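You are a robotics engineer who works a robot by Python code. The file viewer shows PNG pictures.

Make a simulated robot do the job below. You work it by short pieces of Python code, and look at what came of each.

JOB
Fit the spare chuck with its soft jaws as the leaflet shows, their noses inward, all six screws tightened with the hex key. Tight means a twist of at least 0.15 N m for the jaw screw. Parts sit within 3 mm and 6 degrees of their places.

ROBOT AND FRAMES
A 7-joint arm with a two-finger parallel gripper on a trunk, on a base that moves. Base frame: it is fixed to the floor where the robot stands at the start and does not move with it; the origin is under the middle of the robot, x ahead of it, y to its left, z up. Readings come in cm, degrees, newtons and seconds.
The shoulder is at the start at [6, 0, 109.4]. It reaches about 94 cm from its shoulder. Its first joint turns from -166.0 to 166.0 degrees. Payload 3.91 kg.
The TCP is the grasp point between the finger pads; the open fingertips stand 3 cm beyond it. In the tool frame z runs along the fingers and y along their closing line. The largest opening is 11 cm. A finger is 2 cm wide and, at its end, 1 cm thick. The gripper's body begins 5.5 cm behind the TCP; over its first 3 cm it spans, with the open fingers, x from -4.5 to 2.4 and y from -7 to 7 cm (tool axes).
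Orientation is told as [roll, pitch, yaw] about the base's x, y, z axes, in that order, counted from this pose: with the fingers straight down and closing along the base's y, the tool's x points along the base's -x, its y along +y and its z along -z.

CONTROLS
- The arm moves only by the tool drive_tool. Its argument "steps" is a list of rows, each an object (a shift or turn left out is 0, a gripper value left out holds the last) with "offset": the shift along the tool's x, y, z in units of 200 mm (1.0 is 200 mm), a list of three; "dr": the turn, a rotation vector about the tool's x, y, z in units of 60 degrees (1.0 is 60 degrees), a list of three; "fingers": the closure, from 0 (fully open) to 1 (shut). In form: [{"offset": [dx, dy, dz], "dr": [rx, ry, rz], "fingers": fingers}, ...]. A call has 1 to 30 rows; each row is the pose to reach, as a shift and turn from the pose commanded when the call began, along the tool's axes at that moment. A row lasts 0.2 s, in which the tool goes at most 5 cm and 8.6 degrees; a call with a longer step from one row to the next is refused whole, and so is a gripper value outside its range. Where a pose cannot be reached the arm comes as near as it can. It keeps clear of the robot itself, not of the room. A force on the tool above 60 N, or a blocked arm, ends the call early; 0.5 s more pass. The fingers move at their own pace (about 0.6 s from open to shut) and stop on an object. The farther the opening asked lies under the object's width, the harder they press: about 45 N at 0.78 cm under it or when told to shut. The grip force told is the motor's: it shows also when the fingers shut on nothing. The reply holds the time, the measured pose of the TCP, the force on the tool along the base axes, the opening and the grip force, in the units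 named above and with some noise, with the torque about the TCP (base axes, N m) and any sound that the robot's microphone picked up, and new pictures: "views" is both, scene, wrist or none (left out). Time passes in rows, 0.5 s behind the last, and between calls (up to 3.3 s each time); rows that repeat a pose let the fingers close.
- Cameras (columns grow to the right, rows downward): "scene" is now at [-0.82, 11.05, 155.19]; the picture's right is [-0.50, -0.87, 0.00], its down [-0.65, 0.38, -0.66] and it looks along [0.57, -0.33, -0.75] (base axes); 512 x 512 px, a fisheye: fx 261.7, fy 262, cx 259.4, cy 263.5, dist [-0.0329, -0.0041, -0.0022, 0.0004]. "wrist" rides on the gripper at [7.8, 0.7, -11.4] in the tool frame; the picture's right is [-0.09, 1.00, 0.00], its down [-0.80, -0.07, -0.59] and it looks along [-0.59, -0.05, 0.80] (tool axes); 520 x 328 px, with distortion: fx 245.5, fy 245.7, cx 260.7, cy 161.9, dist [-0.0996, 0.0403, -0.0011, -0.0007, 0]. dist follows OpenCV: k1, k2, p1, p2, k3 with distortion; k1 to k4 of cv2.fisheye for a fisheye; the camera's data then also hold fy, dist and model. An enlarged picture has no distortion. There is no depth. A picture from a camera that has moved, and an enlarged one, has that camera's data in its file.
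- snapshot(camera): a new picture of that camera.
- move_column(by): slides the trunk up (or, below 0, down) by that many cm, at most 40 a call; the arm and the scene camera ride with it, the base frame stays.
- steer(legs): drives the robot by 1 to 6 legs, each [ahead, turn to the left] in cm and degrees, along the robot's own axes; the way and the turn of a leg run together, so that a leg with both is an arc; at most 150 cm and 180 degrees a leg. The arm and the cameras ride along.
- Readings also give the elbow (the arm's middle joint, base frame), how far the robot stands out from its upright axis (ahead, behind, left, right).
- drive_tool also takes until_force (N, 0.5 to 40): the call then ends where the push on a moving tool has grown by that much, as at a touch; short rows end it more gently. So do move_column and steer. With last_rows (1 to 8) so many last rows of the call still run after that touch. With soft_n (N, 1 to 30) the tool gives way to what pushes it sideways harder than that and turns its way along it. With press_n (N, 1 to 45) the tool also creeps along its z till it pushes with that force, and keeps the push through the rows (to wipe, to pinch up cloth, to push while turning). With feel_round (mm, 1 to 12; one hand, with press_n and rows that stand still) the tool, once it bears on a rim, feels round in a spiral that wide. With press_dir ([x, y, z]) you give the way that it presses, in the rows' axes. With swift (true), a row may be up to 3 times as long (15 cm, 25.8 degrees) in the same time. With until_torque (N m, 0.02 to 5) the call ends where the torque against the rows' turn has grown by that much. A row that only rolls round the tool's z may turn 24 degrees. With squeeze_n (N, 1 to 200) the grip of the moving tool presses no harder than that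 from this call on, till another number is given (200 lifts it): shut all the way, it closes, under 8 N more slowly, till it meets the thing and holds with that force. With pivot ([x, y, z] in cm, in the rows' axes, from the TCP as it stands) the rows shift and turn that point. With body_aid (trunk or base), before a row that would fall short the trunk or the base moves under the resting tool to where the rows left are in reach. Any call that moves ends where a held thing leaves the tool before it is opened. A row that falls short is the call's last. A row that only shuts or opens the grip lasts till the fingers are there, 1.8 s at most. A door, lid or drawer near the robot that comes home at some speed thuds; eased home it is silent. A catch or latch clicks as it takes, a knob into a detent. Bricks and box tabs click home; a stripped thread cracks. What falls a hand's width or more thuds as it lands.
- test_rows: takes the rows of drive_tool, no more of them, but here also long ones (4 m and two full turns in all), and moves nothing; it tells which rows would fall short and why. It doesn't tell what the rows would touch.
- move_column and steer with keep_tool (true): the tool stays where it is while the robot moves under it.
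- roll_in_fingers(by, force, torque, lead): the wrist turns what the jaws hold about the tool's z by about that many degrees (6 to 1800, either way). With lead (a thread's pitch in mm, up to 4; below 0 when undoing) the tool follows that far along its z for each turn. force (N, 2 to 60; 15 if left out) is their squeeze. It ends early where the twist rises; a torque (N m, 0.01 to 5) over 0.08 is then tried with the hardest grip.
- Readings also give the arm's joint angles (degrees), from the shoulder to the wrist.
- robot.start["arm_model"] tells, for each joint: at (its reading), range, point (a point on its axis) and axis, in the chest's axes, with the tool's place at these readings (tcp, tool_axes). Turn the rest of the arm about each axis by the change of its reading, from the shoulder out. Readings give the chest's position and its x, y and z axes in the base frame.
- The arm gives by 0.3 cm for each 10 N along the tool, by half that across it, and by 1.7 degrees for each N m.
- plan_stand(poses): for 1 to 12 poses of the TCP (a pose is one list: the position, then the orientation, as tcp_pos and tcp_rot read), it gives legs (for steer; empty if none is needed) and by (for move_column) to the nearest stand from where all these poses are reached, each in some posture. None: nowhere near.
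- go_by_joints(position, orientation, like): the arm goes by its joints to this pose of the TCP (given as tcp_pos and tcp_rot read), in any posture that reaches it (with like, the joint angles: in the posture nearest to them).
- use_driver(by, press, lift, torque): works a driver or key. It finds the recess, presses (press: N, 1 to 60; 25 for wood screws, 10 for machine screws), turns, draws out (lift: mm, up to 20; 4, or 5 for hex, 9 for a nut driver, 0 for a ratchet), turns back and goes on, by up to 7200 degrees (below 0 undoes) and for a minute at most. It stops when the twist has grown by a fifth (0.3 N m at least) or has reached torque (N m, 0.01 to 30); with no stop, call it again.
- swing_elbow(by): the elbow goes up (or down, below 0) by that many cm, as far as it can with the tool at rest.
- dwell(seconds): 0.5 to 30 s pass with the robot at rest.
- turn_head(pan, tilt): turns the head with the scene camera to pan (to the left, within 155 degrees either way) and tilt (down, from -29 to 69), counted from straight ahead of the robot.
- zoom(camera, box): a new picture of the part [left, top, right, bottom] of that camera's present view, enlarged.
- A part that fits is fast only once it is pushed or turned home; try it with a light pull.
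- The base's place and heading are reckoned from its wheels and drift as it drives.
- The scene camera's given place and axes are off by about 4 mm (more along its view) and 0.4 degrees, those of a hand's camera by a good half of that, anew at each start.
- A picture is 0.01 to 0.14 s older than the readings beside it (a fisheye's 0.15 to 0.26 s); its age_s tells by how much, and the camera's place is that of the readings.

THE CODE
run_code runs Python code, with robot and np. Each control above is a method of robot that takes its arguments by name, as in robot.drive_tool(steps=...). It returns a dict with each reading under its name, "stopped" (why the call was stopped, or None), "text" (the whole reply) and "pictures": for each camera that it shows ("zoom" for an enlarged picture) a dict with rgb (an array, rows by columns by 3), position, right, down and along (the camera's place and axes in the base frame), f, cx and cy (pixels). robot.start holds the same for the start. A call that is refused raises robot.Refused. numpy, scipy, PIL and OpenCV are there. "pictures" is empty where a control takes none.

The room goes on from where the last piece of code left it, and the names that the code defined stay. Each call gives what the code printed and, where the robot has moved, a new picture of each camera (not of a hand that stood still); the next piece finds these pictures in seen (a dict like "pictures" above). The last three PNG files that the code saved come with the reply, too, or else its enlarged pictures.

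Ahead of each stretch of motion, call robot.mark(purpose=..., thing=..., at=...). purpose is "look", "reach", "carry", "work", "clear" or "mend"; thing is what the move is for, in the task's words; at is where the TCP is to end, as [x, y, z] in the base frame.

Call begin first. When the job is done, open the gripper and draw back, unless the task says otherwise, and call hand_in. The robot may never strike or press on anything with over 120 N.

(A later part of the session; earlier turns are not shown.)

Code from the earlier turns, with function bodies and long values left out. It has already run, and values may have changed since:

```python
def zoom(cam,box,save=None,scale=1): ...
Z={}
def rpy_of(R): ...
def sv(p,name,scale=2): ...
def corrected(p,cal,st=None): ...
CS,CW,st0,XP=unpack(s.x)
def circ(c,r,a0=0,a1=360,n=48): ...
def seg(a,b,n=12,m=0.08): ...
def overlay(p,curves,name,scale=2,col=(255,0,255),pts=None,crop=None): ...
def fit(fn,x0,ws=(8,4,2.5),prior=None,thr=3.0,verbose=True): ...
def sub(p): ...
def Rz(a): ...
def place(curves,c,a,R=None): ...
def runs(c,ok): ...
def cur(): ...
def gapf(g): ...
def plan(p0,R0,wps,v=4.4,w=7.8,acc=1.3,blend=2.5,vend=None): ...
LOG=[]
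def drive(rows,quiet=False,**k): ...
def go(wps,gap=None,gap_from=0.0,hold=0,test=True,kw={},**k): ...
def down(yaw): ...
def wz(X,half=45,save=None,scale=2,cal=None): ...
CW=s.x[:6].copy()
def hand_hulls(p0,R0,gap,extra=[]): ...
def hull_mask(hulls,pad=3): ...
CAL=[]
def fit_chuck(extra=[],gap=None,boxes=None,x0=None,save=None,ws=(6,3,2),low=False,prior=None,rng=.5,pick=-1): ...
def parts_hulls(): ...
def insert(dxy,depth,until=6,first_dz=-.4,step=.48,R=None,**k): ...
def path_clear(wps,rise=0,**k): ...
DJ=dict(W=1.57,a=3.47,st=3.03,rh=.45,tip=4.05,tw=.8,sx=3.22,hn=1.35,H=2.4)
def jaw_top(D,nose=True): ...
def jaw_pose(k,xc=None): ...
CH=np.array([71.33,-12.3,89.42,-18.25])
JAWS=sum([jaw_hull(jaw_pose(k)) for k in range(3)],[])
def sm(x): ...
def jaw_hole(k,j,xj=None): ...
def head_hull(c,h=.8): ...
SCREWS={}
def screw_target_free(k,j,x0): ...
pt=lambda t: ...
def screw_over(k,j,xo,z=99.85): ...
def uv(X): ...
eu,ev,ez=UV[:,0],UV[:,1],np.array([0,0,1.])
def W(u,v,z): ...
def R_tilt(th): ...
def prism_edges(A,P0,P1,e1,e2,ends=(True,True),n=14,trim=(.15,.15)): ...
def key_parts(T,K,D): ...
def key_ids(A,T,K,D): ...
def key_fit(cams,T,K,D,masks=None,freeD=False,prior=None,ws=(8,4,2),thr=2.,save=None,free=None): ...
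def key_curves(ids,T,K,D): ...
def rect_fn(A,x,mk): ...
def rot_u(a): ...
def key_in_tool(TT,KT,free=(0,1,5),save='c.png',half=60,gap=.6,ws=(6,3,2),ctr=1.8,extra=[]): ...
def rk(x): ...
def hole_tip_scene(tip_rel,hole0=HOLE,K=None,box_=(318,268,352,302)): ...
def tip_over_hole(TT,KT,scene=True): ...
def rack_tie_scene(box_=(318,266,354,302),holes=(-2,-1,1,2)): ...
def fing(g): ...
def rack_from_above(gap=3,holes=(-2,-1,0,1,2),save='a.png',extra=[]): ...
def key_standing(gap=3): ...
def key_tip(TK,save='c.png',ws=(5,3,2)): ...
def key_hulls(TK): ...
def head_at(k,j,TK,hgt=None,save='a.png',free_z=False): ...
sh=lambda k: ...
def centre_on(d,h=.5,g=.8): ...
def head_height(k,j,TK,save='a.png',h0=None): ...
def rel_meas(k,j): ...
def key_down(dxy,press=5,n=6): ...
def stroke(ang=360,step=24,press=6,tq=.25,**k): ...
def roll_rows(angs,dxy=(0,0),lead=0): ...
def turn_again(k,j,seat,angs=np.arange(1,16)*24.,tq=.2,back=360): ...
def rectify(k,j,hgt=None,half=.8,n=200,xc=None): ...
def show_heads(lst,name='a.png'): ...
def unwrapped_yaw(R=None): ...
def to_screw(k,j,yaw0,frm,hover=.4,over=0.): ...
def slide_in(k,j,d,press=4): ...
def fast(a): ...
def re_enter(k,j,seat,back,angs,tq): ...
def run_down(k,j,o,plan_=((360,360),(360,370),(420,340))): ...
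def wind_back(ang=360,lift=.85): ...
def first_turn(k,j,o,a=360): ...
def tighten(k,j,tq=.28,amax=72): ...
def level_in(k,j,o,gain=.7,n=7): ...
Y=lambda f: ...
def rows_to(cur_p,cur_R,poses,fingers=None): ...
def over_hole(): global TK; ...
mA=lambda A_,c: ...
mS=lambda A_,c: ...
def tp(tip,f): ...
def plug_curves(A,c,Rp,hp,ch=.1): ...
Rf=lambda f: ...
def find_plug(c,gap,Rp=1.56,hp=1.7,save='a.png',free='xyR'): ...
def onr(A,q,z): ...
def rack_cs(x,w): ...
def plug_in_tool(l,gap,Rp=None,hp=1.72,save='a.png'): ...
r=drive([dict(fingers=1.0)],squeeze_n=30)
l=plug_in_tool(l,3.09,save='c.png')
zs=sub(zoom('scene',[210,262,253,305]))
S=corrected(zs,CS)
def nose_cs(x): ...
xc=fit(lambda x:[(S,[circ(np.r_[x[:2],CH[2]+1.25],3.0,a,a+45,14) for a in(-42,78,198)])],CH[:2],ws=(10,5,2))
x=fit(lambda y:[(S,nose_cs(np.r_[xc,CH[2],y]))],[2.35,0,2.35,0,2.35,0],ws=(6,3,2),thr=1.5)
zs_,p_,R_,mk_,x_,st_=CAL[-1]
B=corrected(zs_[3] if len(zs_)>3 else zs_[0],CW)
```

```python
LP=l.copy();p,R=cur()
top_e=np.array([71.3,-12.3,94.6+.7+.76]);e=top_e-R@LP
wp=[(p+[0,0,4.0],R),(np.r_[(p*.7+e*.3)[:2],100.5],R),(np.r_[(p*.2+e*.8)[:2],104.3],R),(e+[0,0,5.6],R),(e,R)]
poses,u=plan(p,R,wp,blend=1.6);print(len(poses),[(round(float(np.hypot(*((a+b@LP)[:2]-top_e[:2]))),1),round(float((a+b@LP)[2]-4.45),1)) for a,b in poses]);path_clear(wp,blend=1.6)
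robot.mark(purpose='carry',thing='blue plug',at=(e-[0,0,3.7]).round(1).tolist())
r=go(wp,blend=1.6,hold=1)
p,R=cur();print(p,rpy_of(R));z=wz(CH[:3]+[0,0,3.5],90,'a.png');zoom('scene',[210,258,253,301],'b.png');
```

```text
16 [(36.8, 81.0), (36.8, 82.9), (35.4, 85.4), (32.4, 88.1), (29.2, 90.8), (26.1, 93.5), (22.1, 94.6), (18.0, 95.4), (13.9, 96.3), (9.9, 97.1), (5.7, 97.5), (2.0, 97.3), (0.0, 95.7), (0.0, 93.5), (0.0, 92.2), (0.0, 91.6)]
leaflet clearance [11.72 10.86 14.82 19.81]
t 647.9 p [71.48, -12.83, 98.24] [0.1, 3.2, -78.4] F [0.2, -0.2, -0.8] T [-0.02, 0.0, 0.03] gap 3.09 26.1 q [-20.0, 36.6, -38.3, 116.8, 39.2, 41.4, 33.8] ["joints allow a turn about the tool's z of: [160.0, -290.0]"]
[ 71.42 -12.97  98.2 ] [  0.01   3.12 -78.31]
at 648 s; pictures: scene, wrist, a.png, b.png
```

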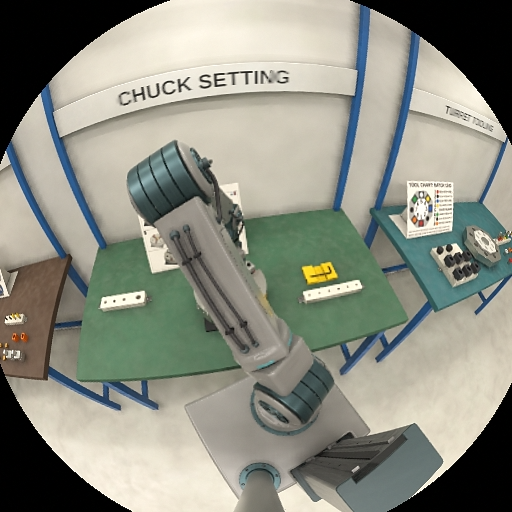

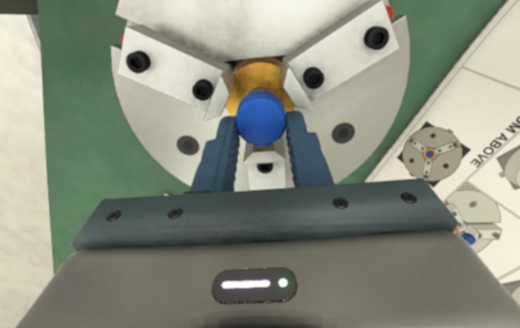

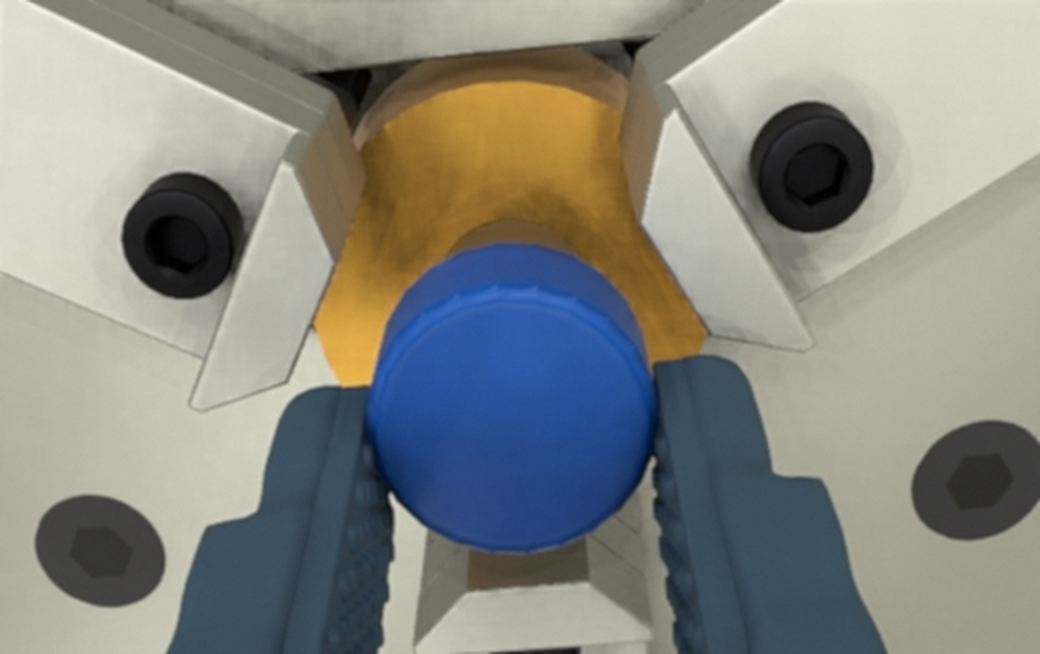

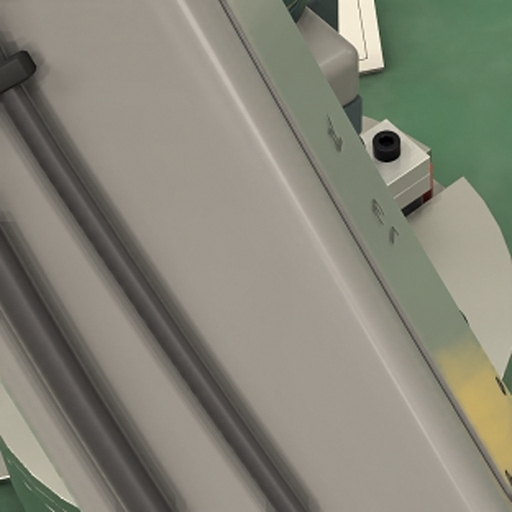

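```python
def plug_target():
    p,R=cur();l=plug_in_tool(LP,3.09,save='c.png');top=p+R@l
    ph=[np.r_[circ(top,1.65),circ(top-[0,0,1.75],1.65)],np.r_[circ(top,1.0),circ(top-[0,0,4.45],1.0)]]
    xc=fit_chuck(parts_hulls()+JAWS+ph+[head_hull(jaw_hole(*kj)+[0,0,1.0]) for kj in SCREWS],boxes=([90,0,270,180],[250,0,430,180],[170,0,350,113]));CAL.pop()
    z=wz(xc[:3]+[0,0,2.8],80);A=corrected(z,CW);mk=hull_mask(hand_hulls(p,R,3.09,ph[:1]),pad=1);zb=xc[2]+1.25;a=CH[3]+120
    cs=lambda x:[circ([x[0],x[1],zb],x[2],a-28,a+28,24),circ([x[0],x[1],zb],x[3],a-32,a+32,14)]
    xb=fit(lambda x:[(A,cs(x))],[xc[0],xc[1],2.9,1.05],ws=(8,4,2),thr=1.5,prior=[.3,.3,.05,.05])
    nz=lambda y:nose_cs(np.r_[xc[:3],y,2.45,0])[:8]
    sel=[(i,a_,b_) for i,q in enumerate(nz([2.45,0,2.45,0])) for a_,b_ in runs(q,mk(A,q))]
    fn=lambda y:(lambda al:[(A,[al[i][a_:b_] for i,a_,b_ in sel])])(nz(y))
    y=fit(fn,[2.45,0,2.45,0],ws=(8,4,2),thr=1.5)
    overlay(A,cs(xb)+fn(y)[0][1]+[circ([top[0],top[1],zb],1.0,n=40)],'a.png')
    G=Rz(a);print('plug in tool',l,'top over face',top[2]-xc[2]);print('gap frame: chuck-plug',(G.T@(xc[:3]-top))[:2],'bush-plug',(G.T@(np.r_[xb[:2],0]-top))[:2])
    for k,sg in((0,-1),(1,1)):
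        Rk=Rz(CH[3]+60+120*k);r_,t_=y[2*k:2*k+2]
        print('nose',k,[np.round((G.T@(xc[:3]+Rk@np.array([r_+u,t_+sg*v,0])-top))[:2],2) for u,v in((0,.8),(.83,1.6))])
    print('finger corners',[np.round(G.T@(p+R@np.array([1,s*2.59,3])-top),2) for s in(-1,1)]);return xc,xb,top
xc,xb,top=plug_target()
```

```text
fit [71.253, -12.238, 96.036, 1.749] sd [0.004, 0.011, 0.024, 0.023] n 68 73 med 0.43
fit [71.166, -12.53, 89.409, -18.049] sd [0.005, 0.009, 0.007, 0.056] n 130 130 med 0.18
fit [71.225, -12.504, 2.852, 1.059] sd [0.015, 0.045, 0.045, 0.043] n 38 38 med 0.19
fit [2.441, 0.043, 2.411, 0.082] sd [0.004, 0.007, 0.005, 0.008] n 63 63 med 0.34
plug in tool [ 0.64 -0.02  2.2 ] top over face 6.6277125441184666
gap frame: chuck-plug [-0.27  0.14] bush-plug [-0.25  0.08]
nose 0 [array([ 0.3 , -2.35]), array([ 0.02, -3.47])]
nose 1 [array([0.17, 2.67]), array([-0.1 ,  3.79])]
finger corners [array([ 0.41,  2.57, -0.77]), array([ 0.4 , -2.61, -0.77])]
at 648 s; pictures: c.png, a.png
```

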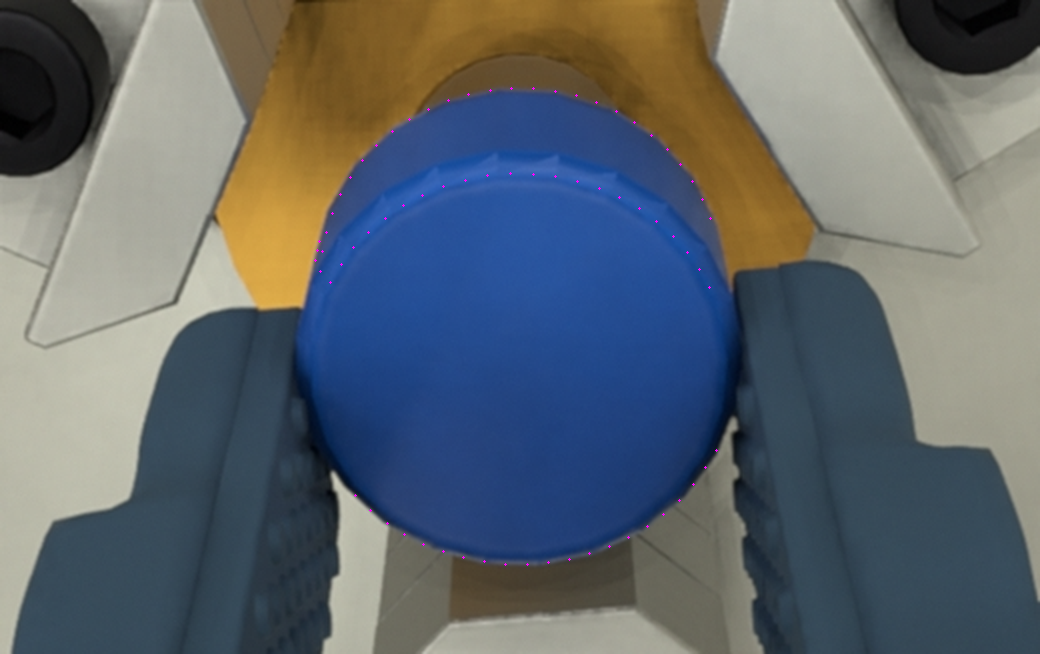

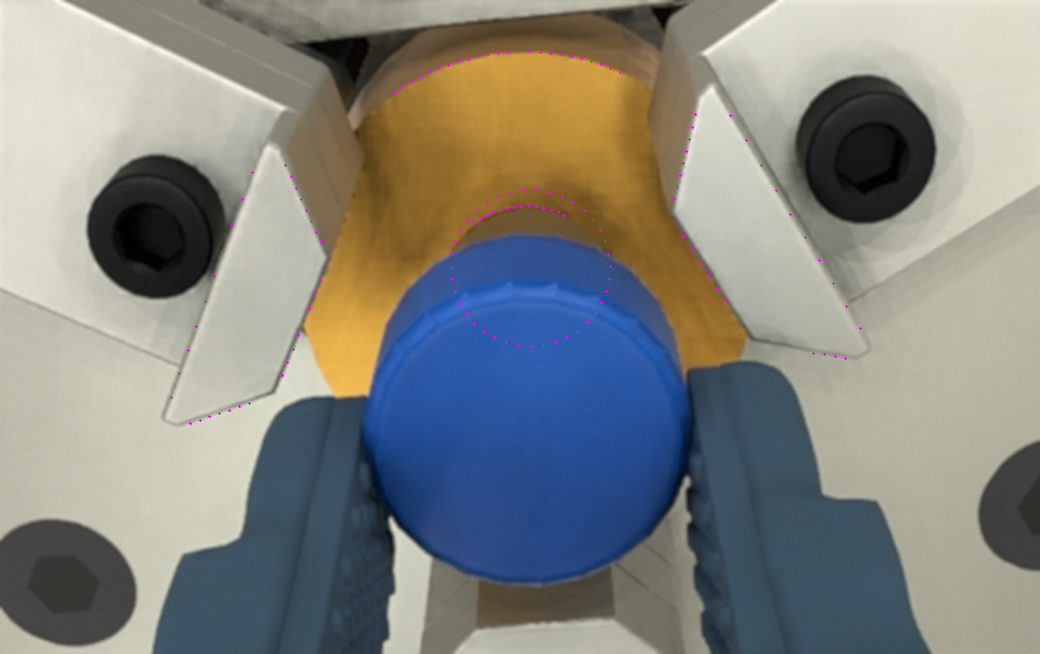

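```python
G_=Rz(CH[3]+120);LP=np.array([.63,-.02,2.22])
def plug_move(dg,dz,dyaw=0.):
    p,R=cur();top=p+R@LP;d=G_@np.r_[dg,dz];poses=[]
    for f in(.5,1):
        Rn=Rz(dyaw*f)@R;poses.append((top+d*f-Rn@LP,Rn))
    return drive(rows_to(p,R,poses))
plug_move(np.array([-.23,.08]),-.3,1.1);xc,xb,top=plug_target()
```

```text
t 648.5 p [71.48, -13.19, 97.71] [0.1, 3.2, -77.3] F [0.2, -0.7, -1.1] T [0.0, 0.01, -0.01] gap 3.09 26.1 q [-19.3, 36.9, -37.7, 116.7, 39.2, 41.0, 32.4] ["joints allow a turn about the tool's z of: [160.0, -290.0]"]
fit [71.208, -12.529, 95.623, 1.735] sd [0.004, 0.01, 0.022, 0.023] n 71 73 med 0.42
fit [71.14, -12.559, 89.347, -18.192] sd [0.005, 0.008, 0.007, 0.054] n 133 133 med 0.16
fit [71.199, -12.555, 2.876, 1.068] sd [0.013, 0.042, 0.041, 0.04] n 38 38 med 0.14
fit [2.463, 0.085, 2.434, 0.073] sd [0.005, 0.007, 0.005, 0.006] n 65 66 med 0.33
plug in tool [ 0.64 -0.02  2.2 ] top over face 6.276416900184458
gap frame: chuck-plug [-0.02  0.07] bush-plug [-0.02  0.01]
nose 0 [array([ 0.6 , -2.42]), array([ 0.32, -3.54])]
nose 1 [array([0.44, 2.62]), array([0.17, 3.74])]
finger corners [array([ 0.36,  2.57, -0.79]), array([ 0.44, -2.61, -0.78])]
at 649 s; pictures: scene, wrist, c.png, a.png
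```

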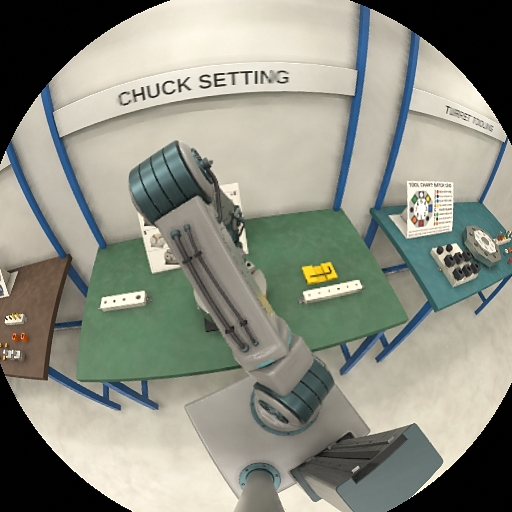

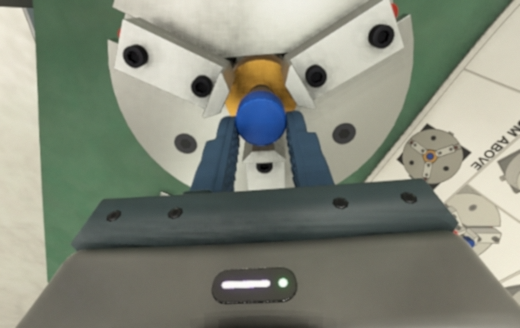

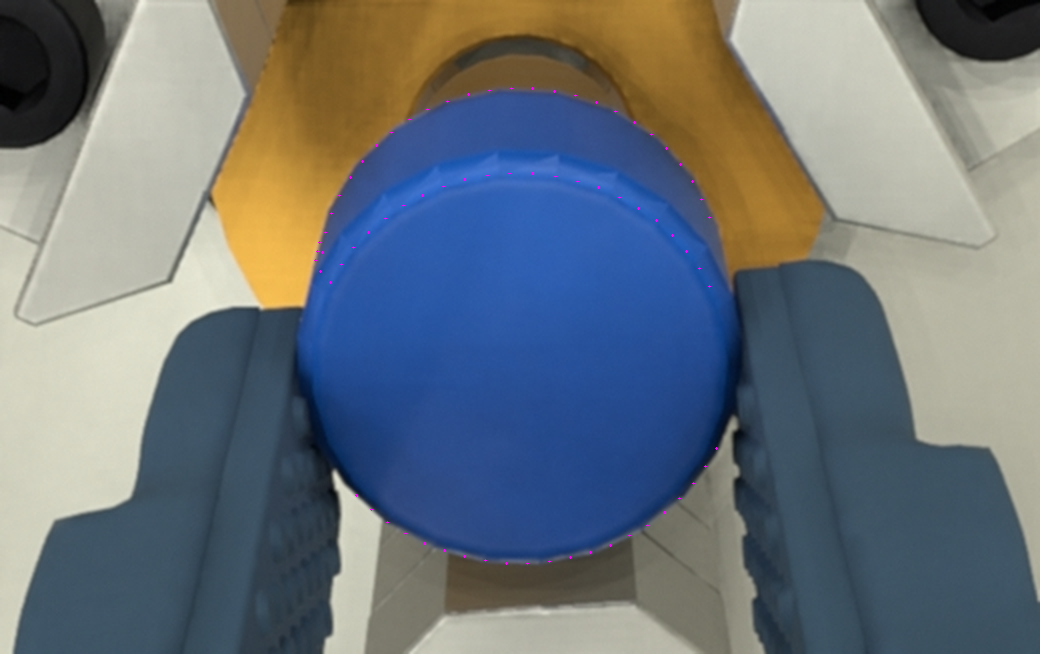

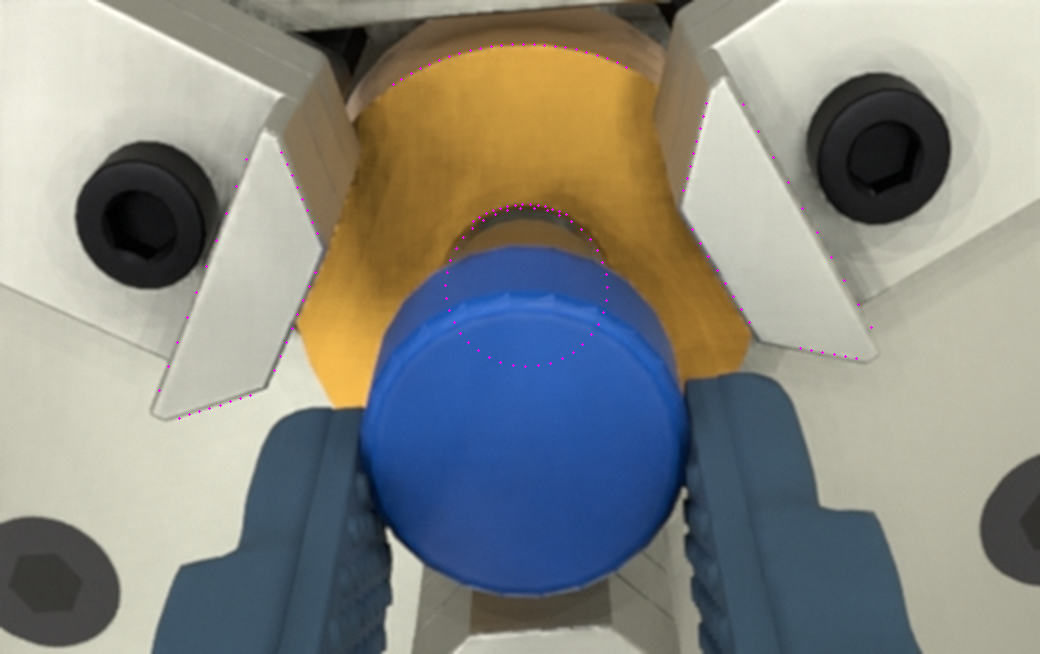

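```python
r=insert((0,0),3.3+.4,until=4,first_dz=-.15,step=.3)
z=wz(CH[:3]+[0,0,3],80,'b.png')
p,R=cur();l=plug_in_tool(LP,3.09,save='c.png');top=p+R@l
ph=[np.r_[circ(top,1.65),circ(top-[0,0,1.75],1.65)]]
xc=fit_chuck(parts_hulls()+JAWS+ph+[head_hull(jaw_hole(*kj)+[0,0,1.0]) for kj in SCREWS],boxes=([70,0,270,190],[250,0,450,190],[170,0,350,113]));print(l,'top over face',top[2]-xc[2],(top-xc[:3])[:2])
```

```text
t 650.0 p [71.47, -13.21, 97.18] [0.1, 3.2, -77.2] F [-0.2, -0.4, 0.0] T [0.0, -0.02, 0.01] gap 3.09 26.4 q [-18.6, 37.7, -37.0, 116.6, 39.9, 40.4, 31.7] ["joints allow a turn about the tool's z of: [160.0, -290.0]", "stopped in row 5: the force on the tool changed by as much as was asked; the commanded pose now lies on the row's line, as far along as the tool got"]
went [ 0.12 -0.03 -0.73] at [ 71.52 -13.29  97.05] [ -0.05   3.13 -77.22]
fit [71.33, -12.548, 94.906, 1.74] sd [0.004, 0.01, 0.022, 0.021] n 69 73 med 0.39
fit [71.187, -12.517, 89.317, -18.131] sd [0.005, 0.009, 0.007, 0.059] n 126 126 med 0.19
[ 0.65 -0.02  2.19] top over face 5.589128071128044 [ 0.14 -0.03]
at 650 s; pictures: scene, wrist, b.png, c.png
```

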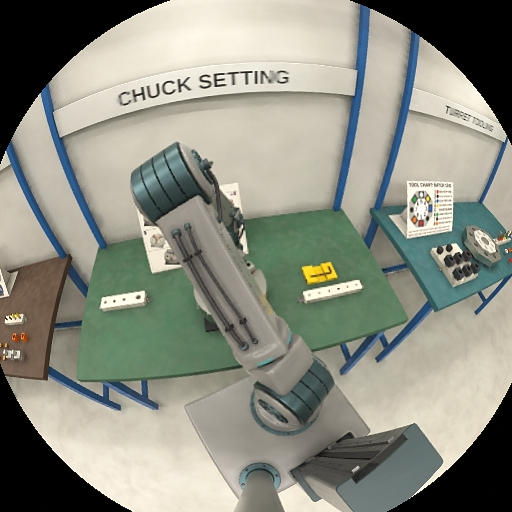

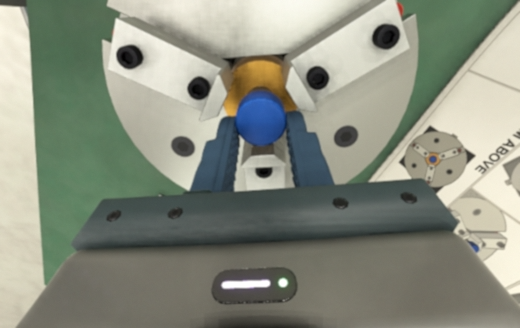

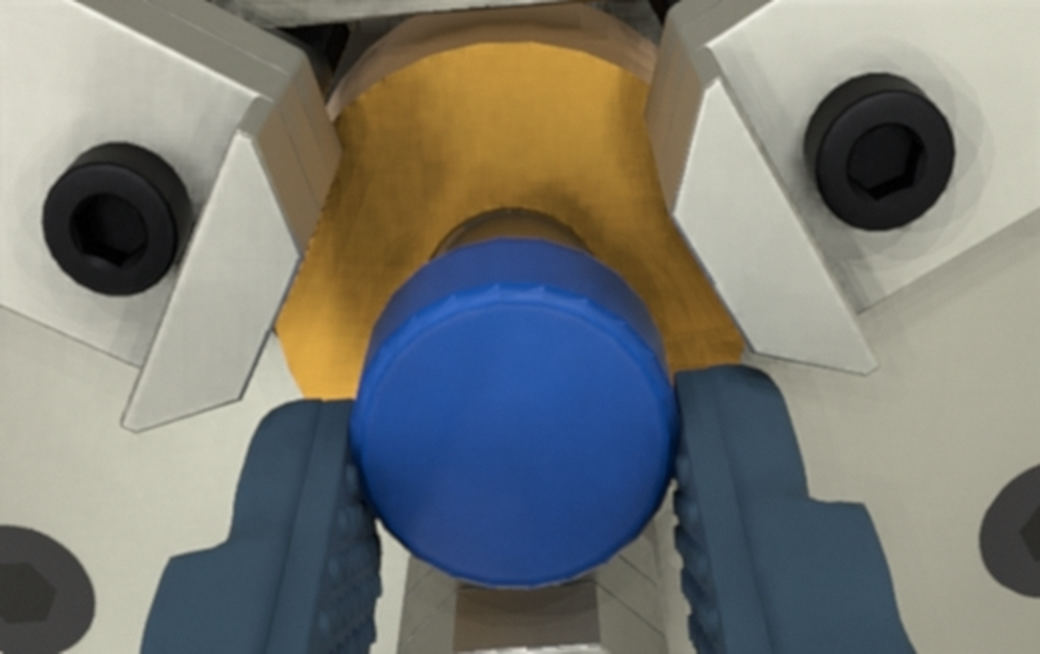

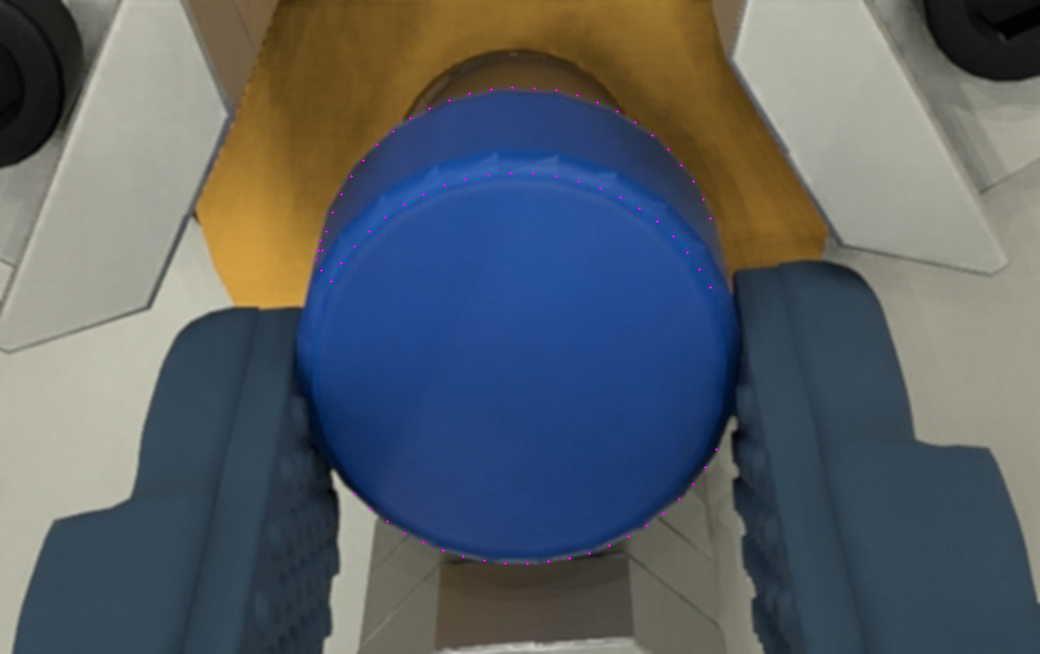

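```python
p,R=cur();z0=p[2];pd=(R.T@(-ez)).tolist()
rows=[dict(offset=[0,-y/20,0]) for y in(.03,.06,.08,.09,.09,.09)]
r=drive(rows,press_n=3,press_dir=pd)
def plug_state():
    p,R=cur();l=plug_in_tool(LP,3.09,save='c.png');top=p+R@l
    ph=[np.r_[circ(top,1.65),circ(top-[0,0,1.75],1.65)]]
    xc=fit_chuck(parts_hulls()+JAWS+ph+[head_hull(jaw_hole(*kj)+[0,0,1.0]) for kj in SCREWS],boxes=([70,0,270,190],[250,0,450,190],[170,0,350,113]));print(l,'top over face',top[2]-xc[2],R.T@(xc[:3]-top)*[1,1,0],(top-xc[:3])[:2])
    wz(CH[:3]+[0,0,3],80,'b.png');return top[2]-xc[2]
print(z0-cur()[0][2]);plug_state()
```

```text
t 651.4 p [71.45, -13.32, 96.67] [0.1, 3.2, -77.2] F [-0.5, 0.1, -1.0] T [-0.03, 0.05, 0.03] gap 3.09 26.4 q [-18.1, 38.2, -36.4, 116.6, 40.4, 39.8, 31.2] ['mean force: [-0.02, 0.37, -1.1]', "joints allow a turn about the tool's z of: [160.0, -290.0]"]
0.4317891246705159
fit [71.267, -12.595, 94.489, 1.745] sd [0.004, 0.011, 0.024, 0.023] n 72 73 med 0.43
fit [71.146, -12.501, 89.359, -18.238] sd [0.005, 0.009, 0.007, 0.055] n 126 127 med 0.19
[ 0.66 -0.02  2.17] top over face 5.1295794833518755 [-0.16 -0.1   0.  ] [ 0.12 -0.09]
at 651 s; pictures: scene, wrist, c.png, b.png
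```

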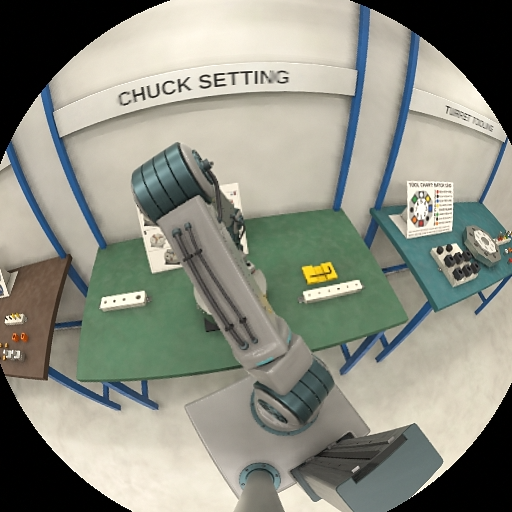

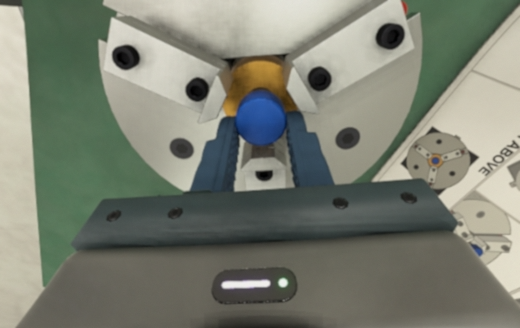

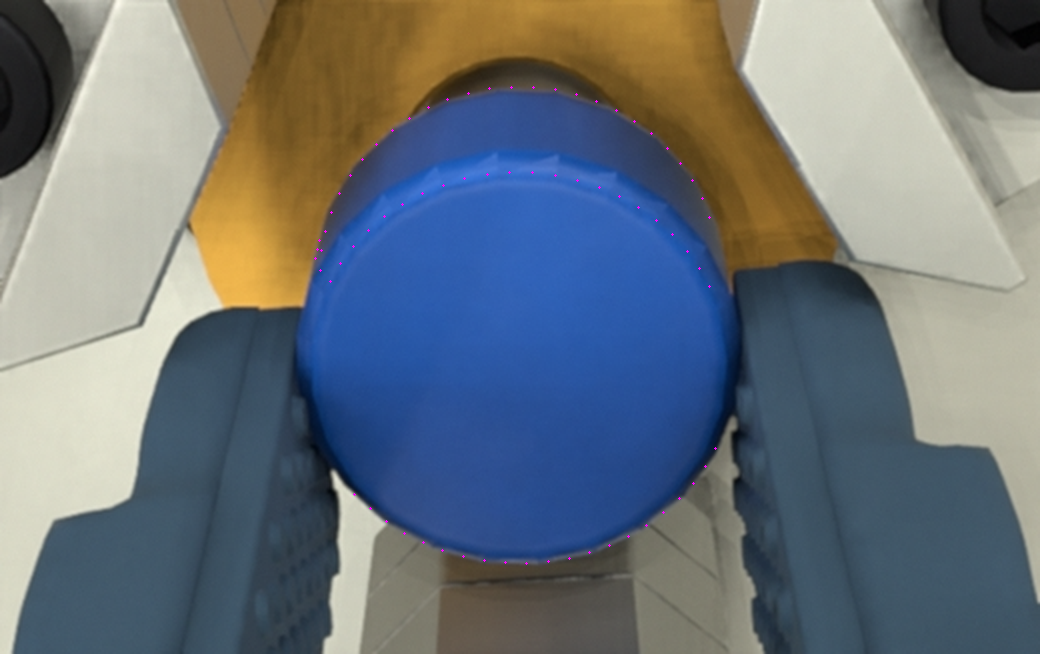

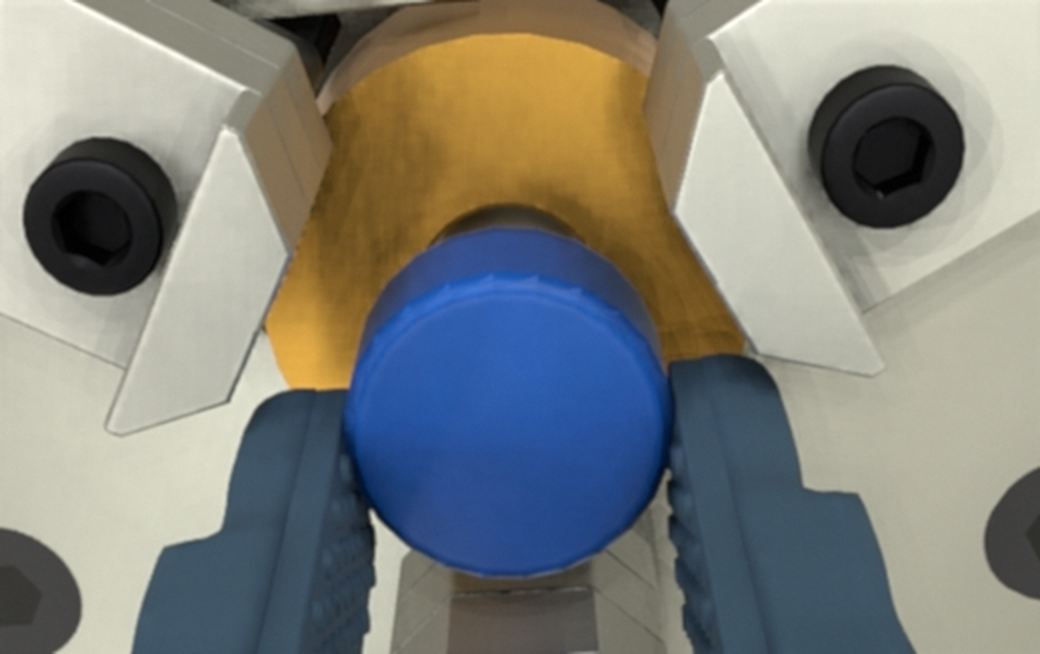

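```python
r=insert((0,0),2.16+.55,until=8,first_dz=-.2,step=.3);plug_state()
```

```text
t 654.2 p [71.47, -13.34, 94.24] [0.1, 3.2, -77.2] F [-0.1, 0.3, 0.6] T [0.03, -0.01, -0.03] gap 3.09 26.2 q [-16.0, 40.7, -33.8, 116.8, 42.9, 37.1, 29.1] ["joints allow a turn about the tool's z of: [160.0, -290.0]", "stopped in row 10: the force on the tool changed by as much as was asked; the commanded pose now lies on the row's line, as far along as the tool got"]
went [-0.1  -0.07 -2.32] at [ 71.35 -13.41  94.3 ] [  0.04   3.04 -77.29]
fit [71.156, -12.682, 92.157, 1.751] sd [0.004, 0.012, 0.026, 0.023] n 70 73 med 0.58
fit [71.108, -12.58, 89.408, -18.196] sd [0.005, 0.009, 0.006, 0.049] n 99 100 med 0.15
[ 0.64 -0.03  2.18] top over face 2.748859849579503 [-0.04 -0.03  0.  ] [ 0.05 -0.1 ]
at 654 s; pictures: scene, wrist, c.png, b.png
```

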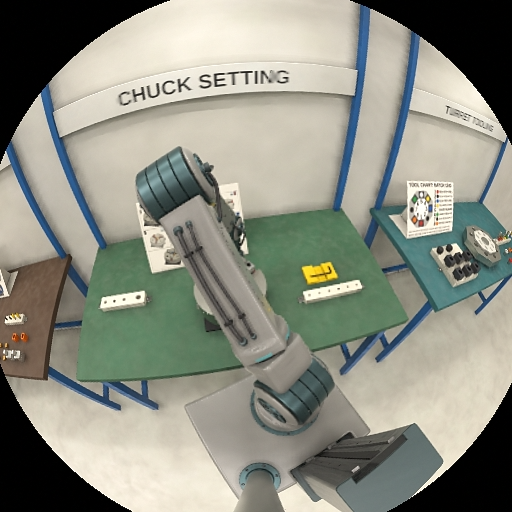

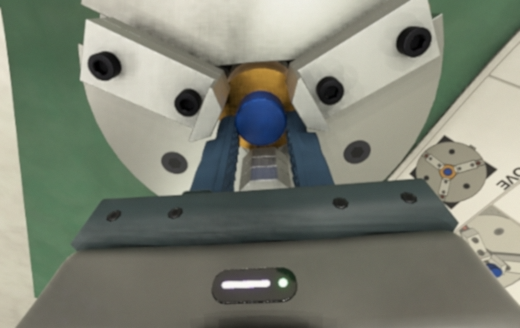

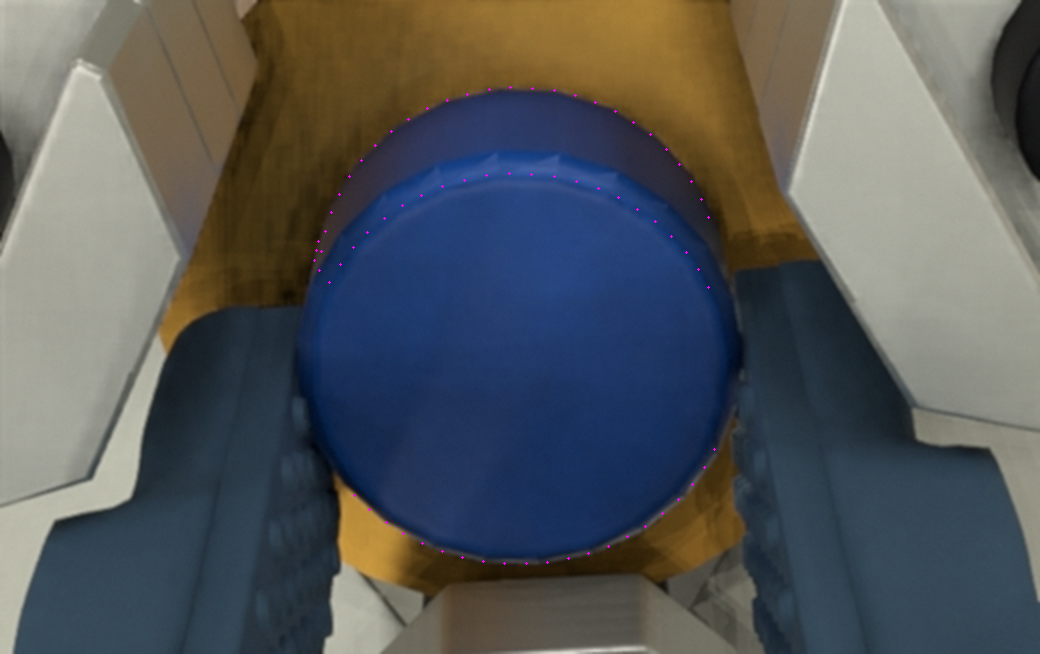

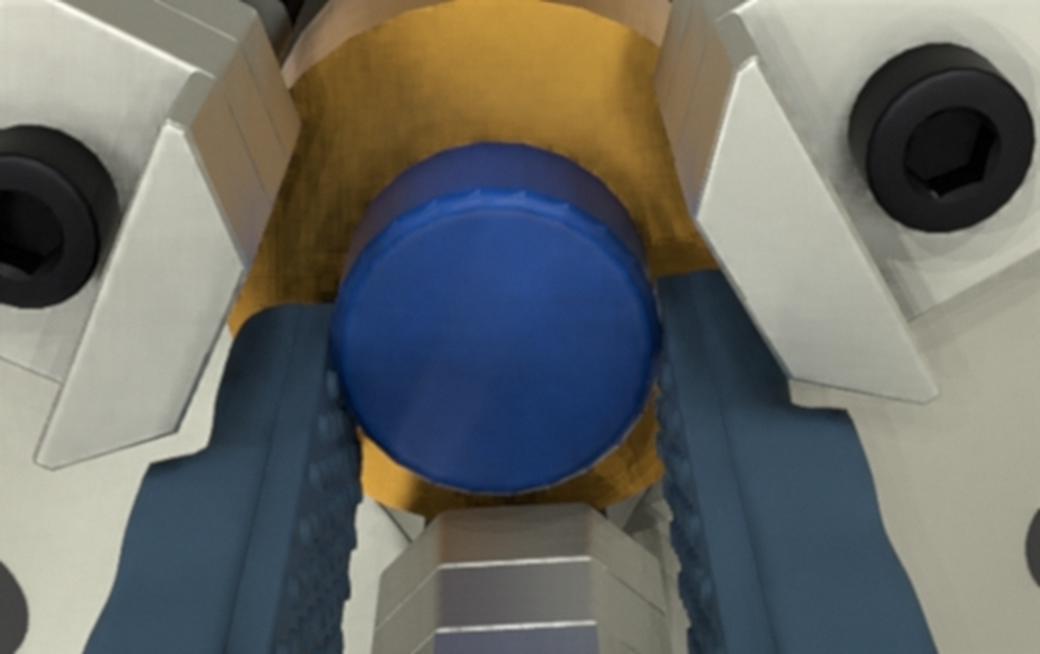

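```python
p,R=cur();robot.mark(purpose='work',thing='blue plug',at=p.round(1).tolist())
r=drive([dict()]*5,press_n=22,press_dir=(R.T@(-ez)).tolist());plug_state()
```

```text
t 655.4 p [71.47, -13.35, 94.23] [0.3, 3.6, -77.1] F [-0.5, 1.3, 21.5] T [0.18, 0.09, 0.02] gap 3.09 26.0 q [-15.6, 40.8, -33.4, 116.5, 43.0, 37.2, 28.7] ['mean force: [-0.69, 0.72, 17.67]', "joints allow a turn about the tool's z of: [160.0, -290.0]"]
fit [71.222, -12.54, 92.255, 1.771] sd [0.005, 0.012, 0.028, 0.023] n 66 73 med 0.67
fit [71.172, -12.421, 89.527, -18.156] sd [0.005, 0.008, 0.006, 0.05] n 102 102 med 0.15
[ 0.64 -0.04  2.2 ] top over face 2.7278278890340744 [-0.03 -0.03  0.  ] [ 0.05 -0.12]
at 655 s; pictures: scene, wrist, c.png, b.png
```

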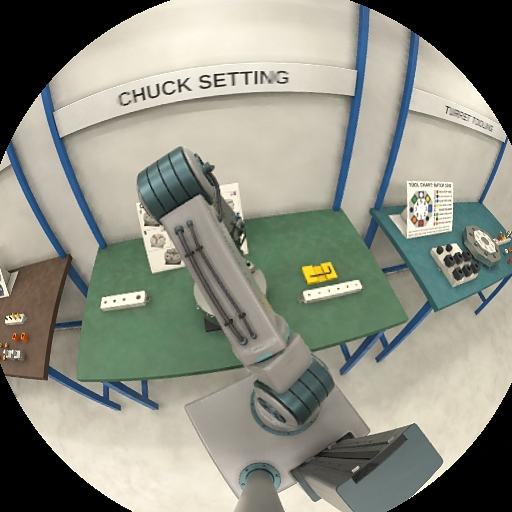

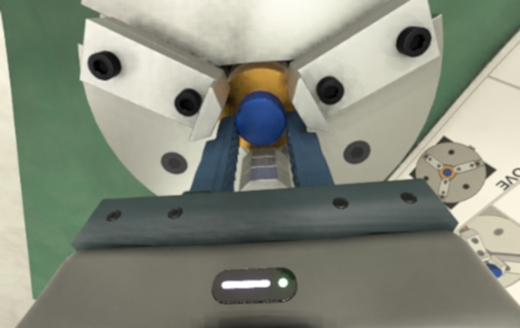

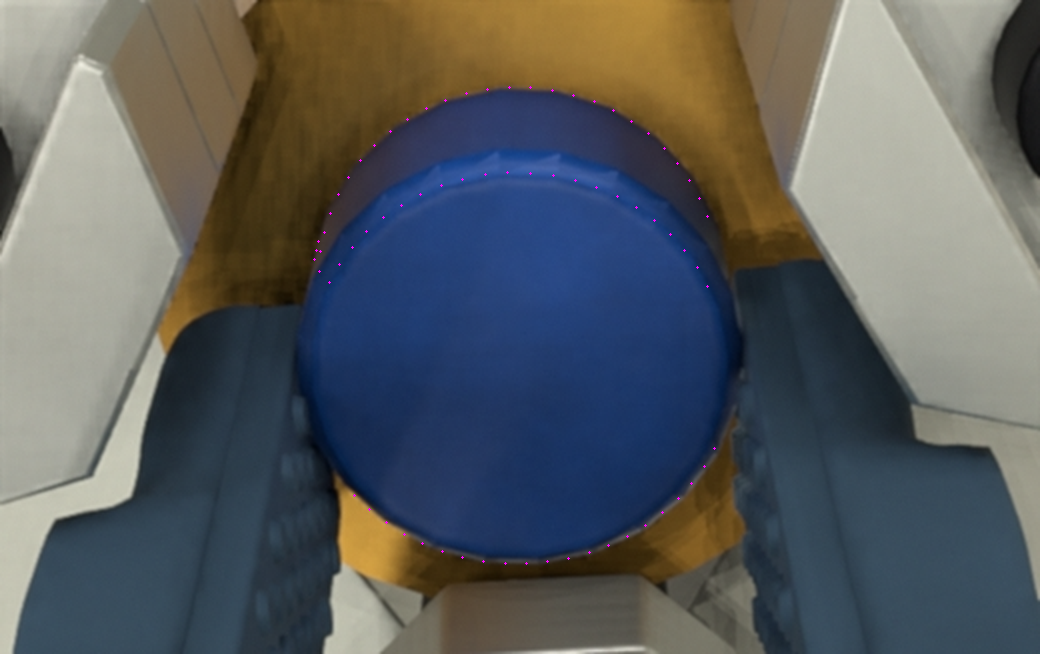

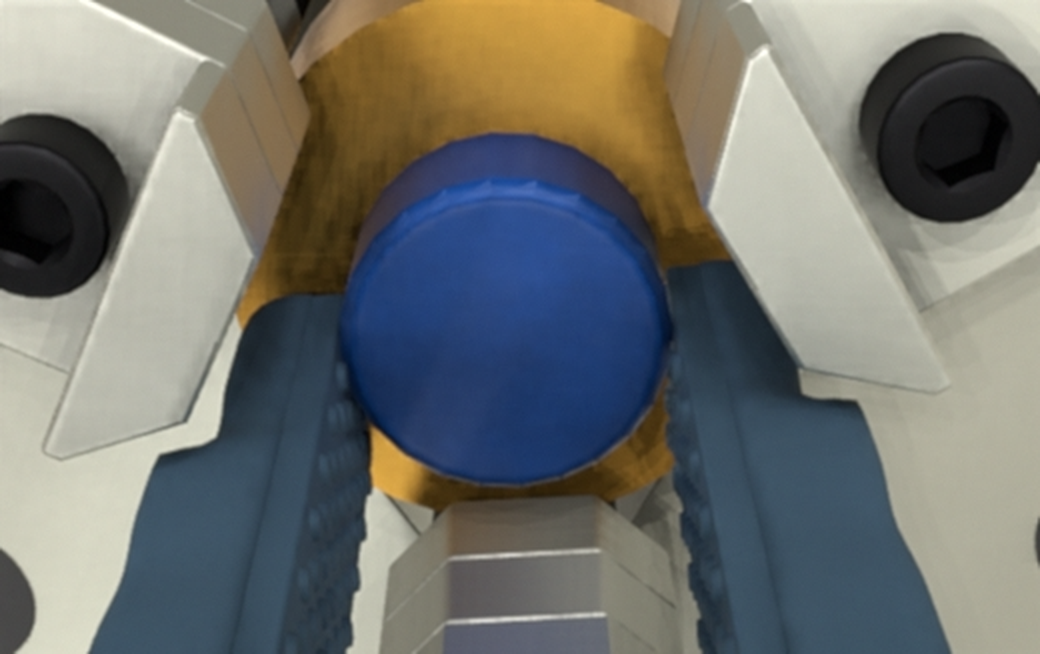

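```python
p,R=cur();bk=-G_[:,0];e=np.array([66.,-10.5,113.])
robot.mark(purpose='clear',thing='blue plug',at=e.tolist())
offs=[ez*.3,ez*.6,ez*.62,ez*.62,ez*1.1+bk*.15,ez*2.3+bk*.3,ez*4.2+bk*.3]
f=[None,None]+[gapf(3.52)]*5
poses=[(p+o,R) for o in offs];Re=down(-77)
ps,u=plan(poses[-1][0],R,[(poses[-1][0]+ez*4,R),(e,Re)],blend=3,acc=2.5)
poses+=ps;f+=[gapf(3.52) if a[2]<99.5 else 0. for a,b in ps];poses+=[poses[-1]];f+=[0.]
rows=rows_to(p,R,poses,f);print(len(rows),robot.test_rows(steps=rows)['text'])
r=drive(rows)
z=zoom('wrist',[130,20,390,184],'a.png');zoom('scene',[190,250,275,335],'b.png',scale=2);
```

```text
14 every row is in reach
t 658.8 p [65.93, -10.46, 111.98] [0.0, -0.1, -77.3] F [-0.8, 1.0, -0.6] T [0.04, 0.0, 0.05] gap 10.99 0.1 q [-40.9, 13.5, -53.5, 121.8, 13.9, 50.8, 56.3] ["joints allow a turn about the tool's z of: [170.0, -240.0]"]
at 659 s; pictures: scene, wrist, a.png, b.png
```

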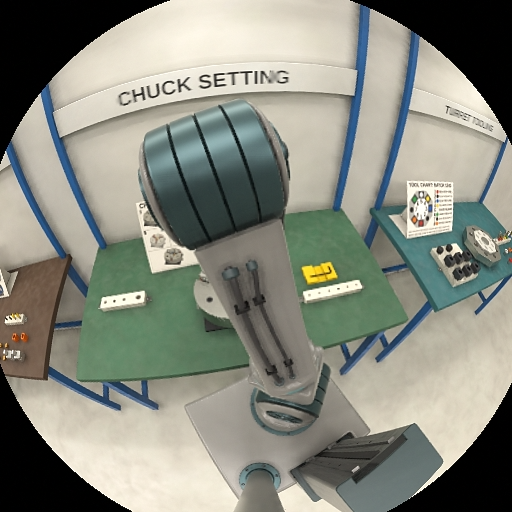

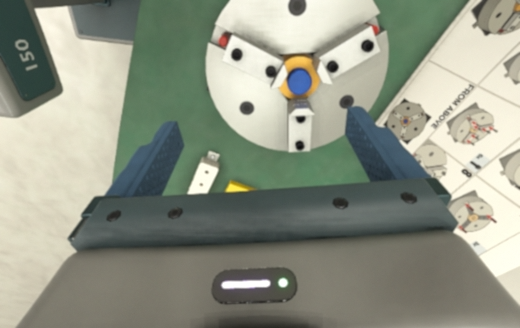

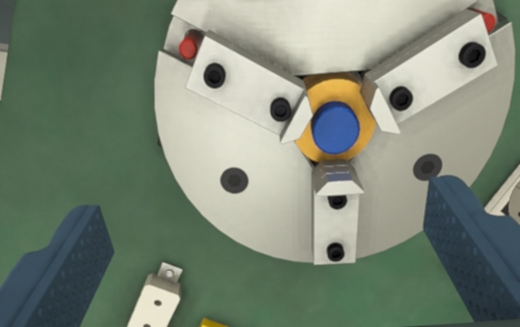

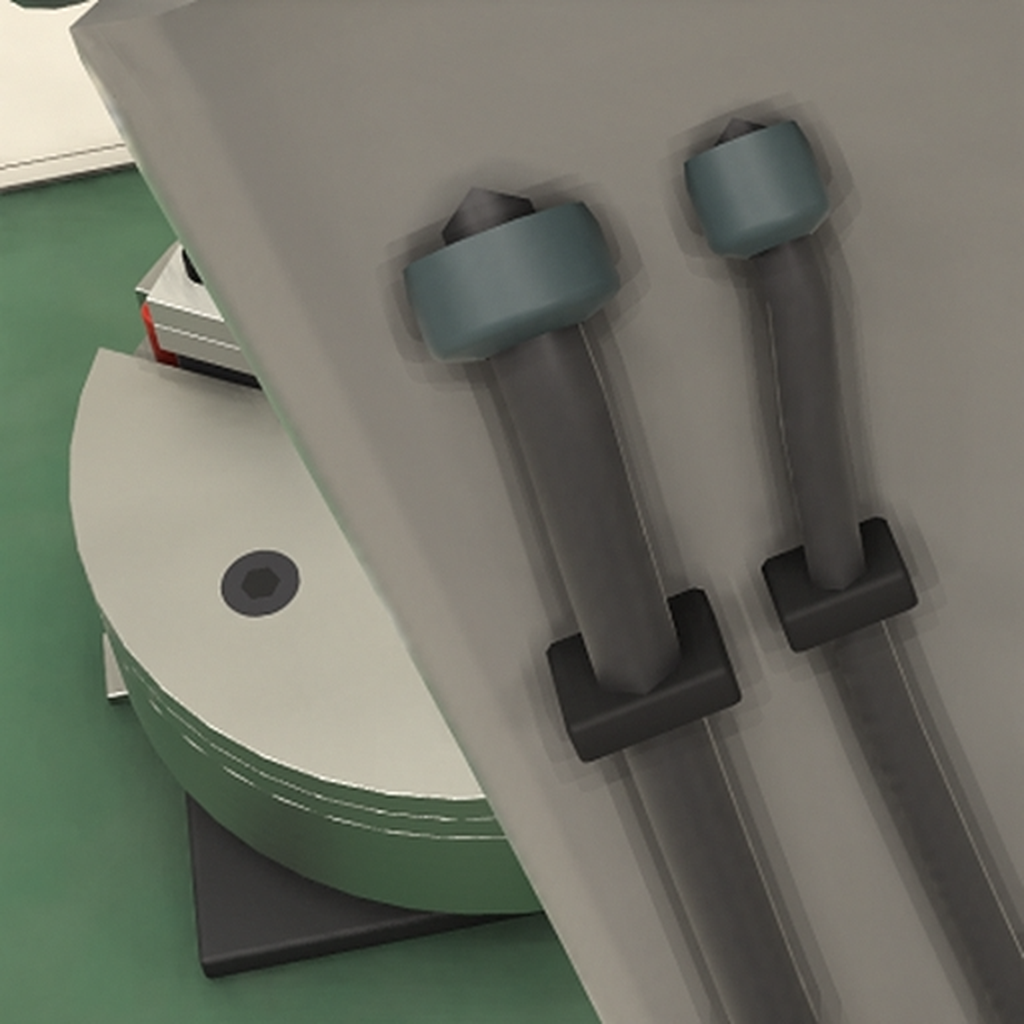

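```python
p,R=cur();ph=[np.r_[circ(CH[:3]+[0,0,2.8],1.8),circ(CH[:3],1.8)]]
xc=fit_chuck(parts_hulls()+JAWS+ph,boxes=([195,0,335,88],[280,0,420,88],[195,70,335,158],[280,70,420,158]))
for k in range(3):
    j0=jaw_pose(k,xc);j0[2]+=.03;A=corrected(wz(j0[:3],50),CW);cs=jaw_top(DJ);cs=cs[:3]+cs[5:]
    fn=lambda y:[(A,place(cs,[y[0],y[1],j0[2]],y[2]))]
    y=fit(fn,j0[[0,1,3]],ws=(6,3,2),thr=1.5,verbose=False)
    print('jaw',k,(Rz(-xc[3]-60-120*k)@(np.r_[y[:2],0]-xc[:3]))[:2],'turn',round((y[2]-j0[3]),1))
c=xc[:3]+[0,0,2.75];A=corrected(wz(c,44),CW);y=fit(lambda y:[(A,plug_curves(A,y,1.6,1.65))],c,ws=(6,3,2),thr=1.5);print('plug',y-xc[:3])
zoom('wrist',[190,0,410,158],'a.png',scale=2);zoom('scene',[296,246,366,316],'b.png');sv(Z['w2_leaf'],'c.png')
print([l_ for r_ in LOG for l_ in r_['text'].split('\n') if 'sound' in l_.lower() or 'crack' in l_ or 'thud' in l_ or 'click' in l_])
```

```text
fit [71.213, -12.544, 89.322, -18.226] sd [0.003, 0.005, 0.008, 0.025] n 277 277 med 0.26
jaw 0 [6.47 0.08] turn -1.4
jaw 1 [ 6.48 -0.  ] turn -0.8
jaw 2 [6.61 0.01] turn -0.4
fit [71.241, -12.593, 92.165] sd [0.011, 0.015, 0.049] n 95 106 med 0.35
plug [ 0.03 -0.05  2.84]
[]
at 659 s; pictures: a.png, b.png, c.png
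```

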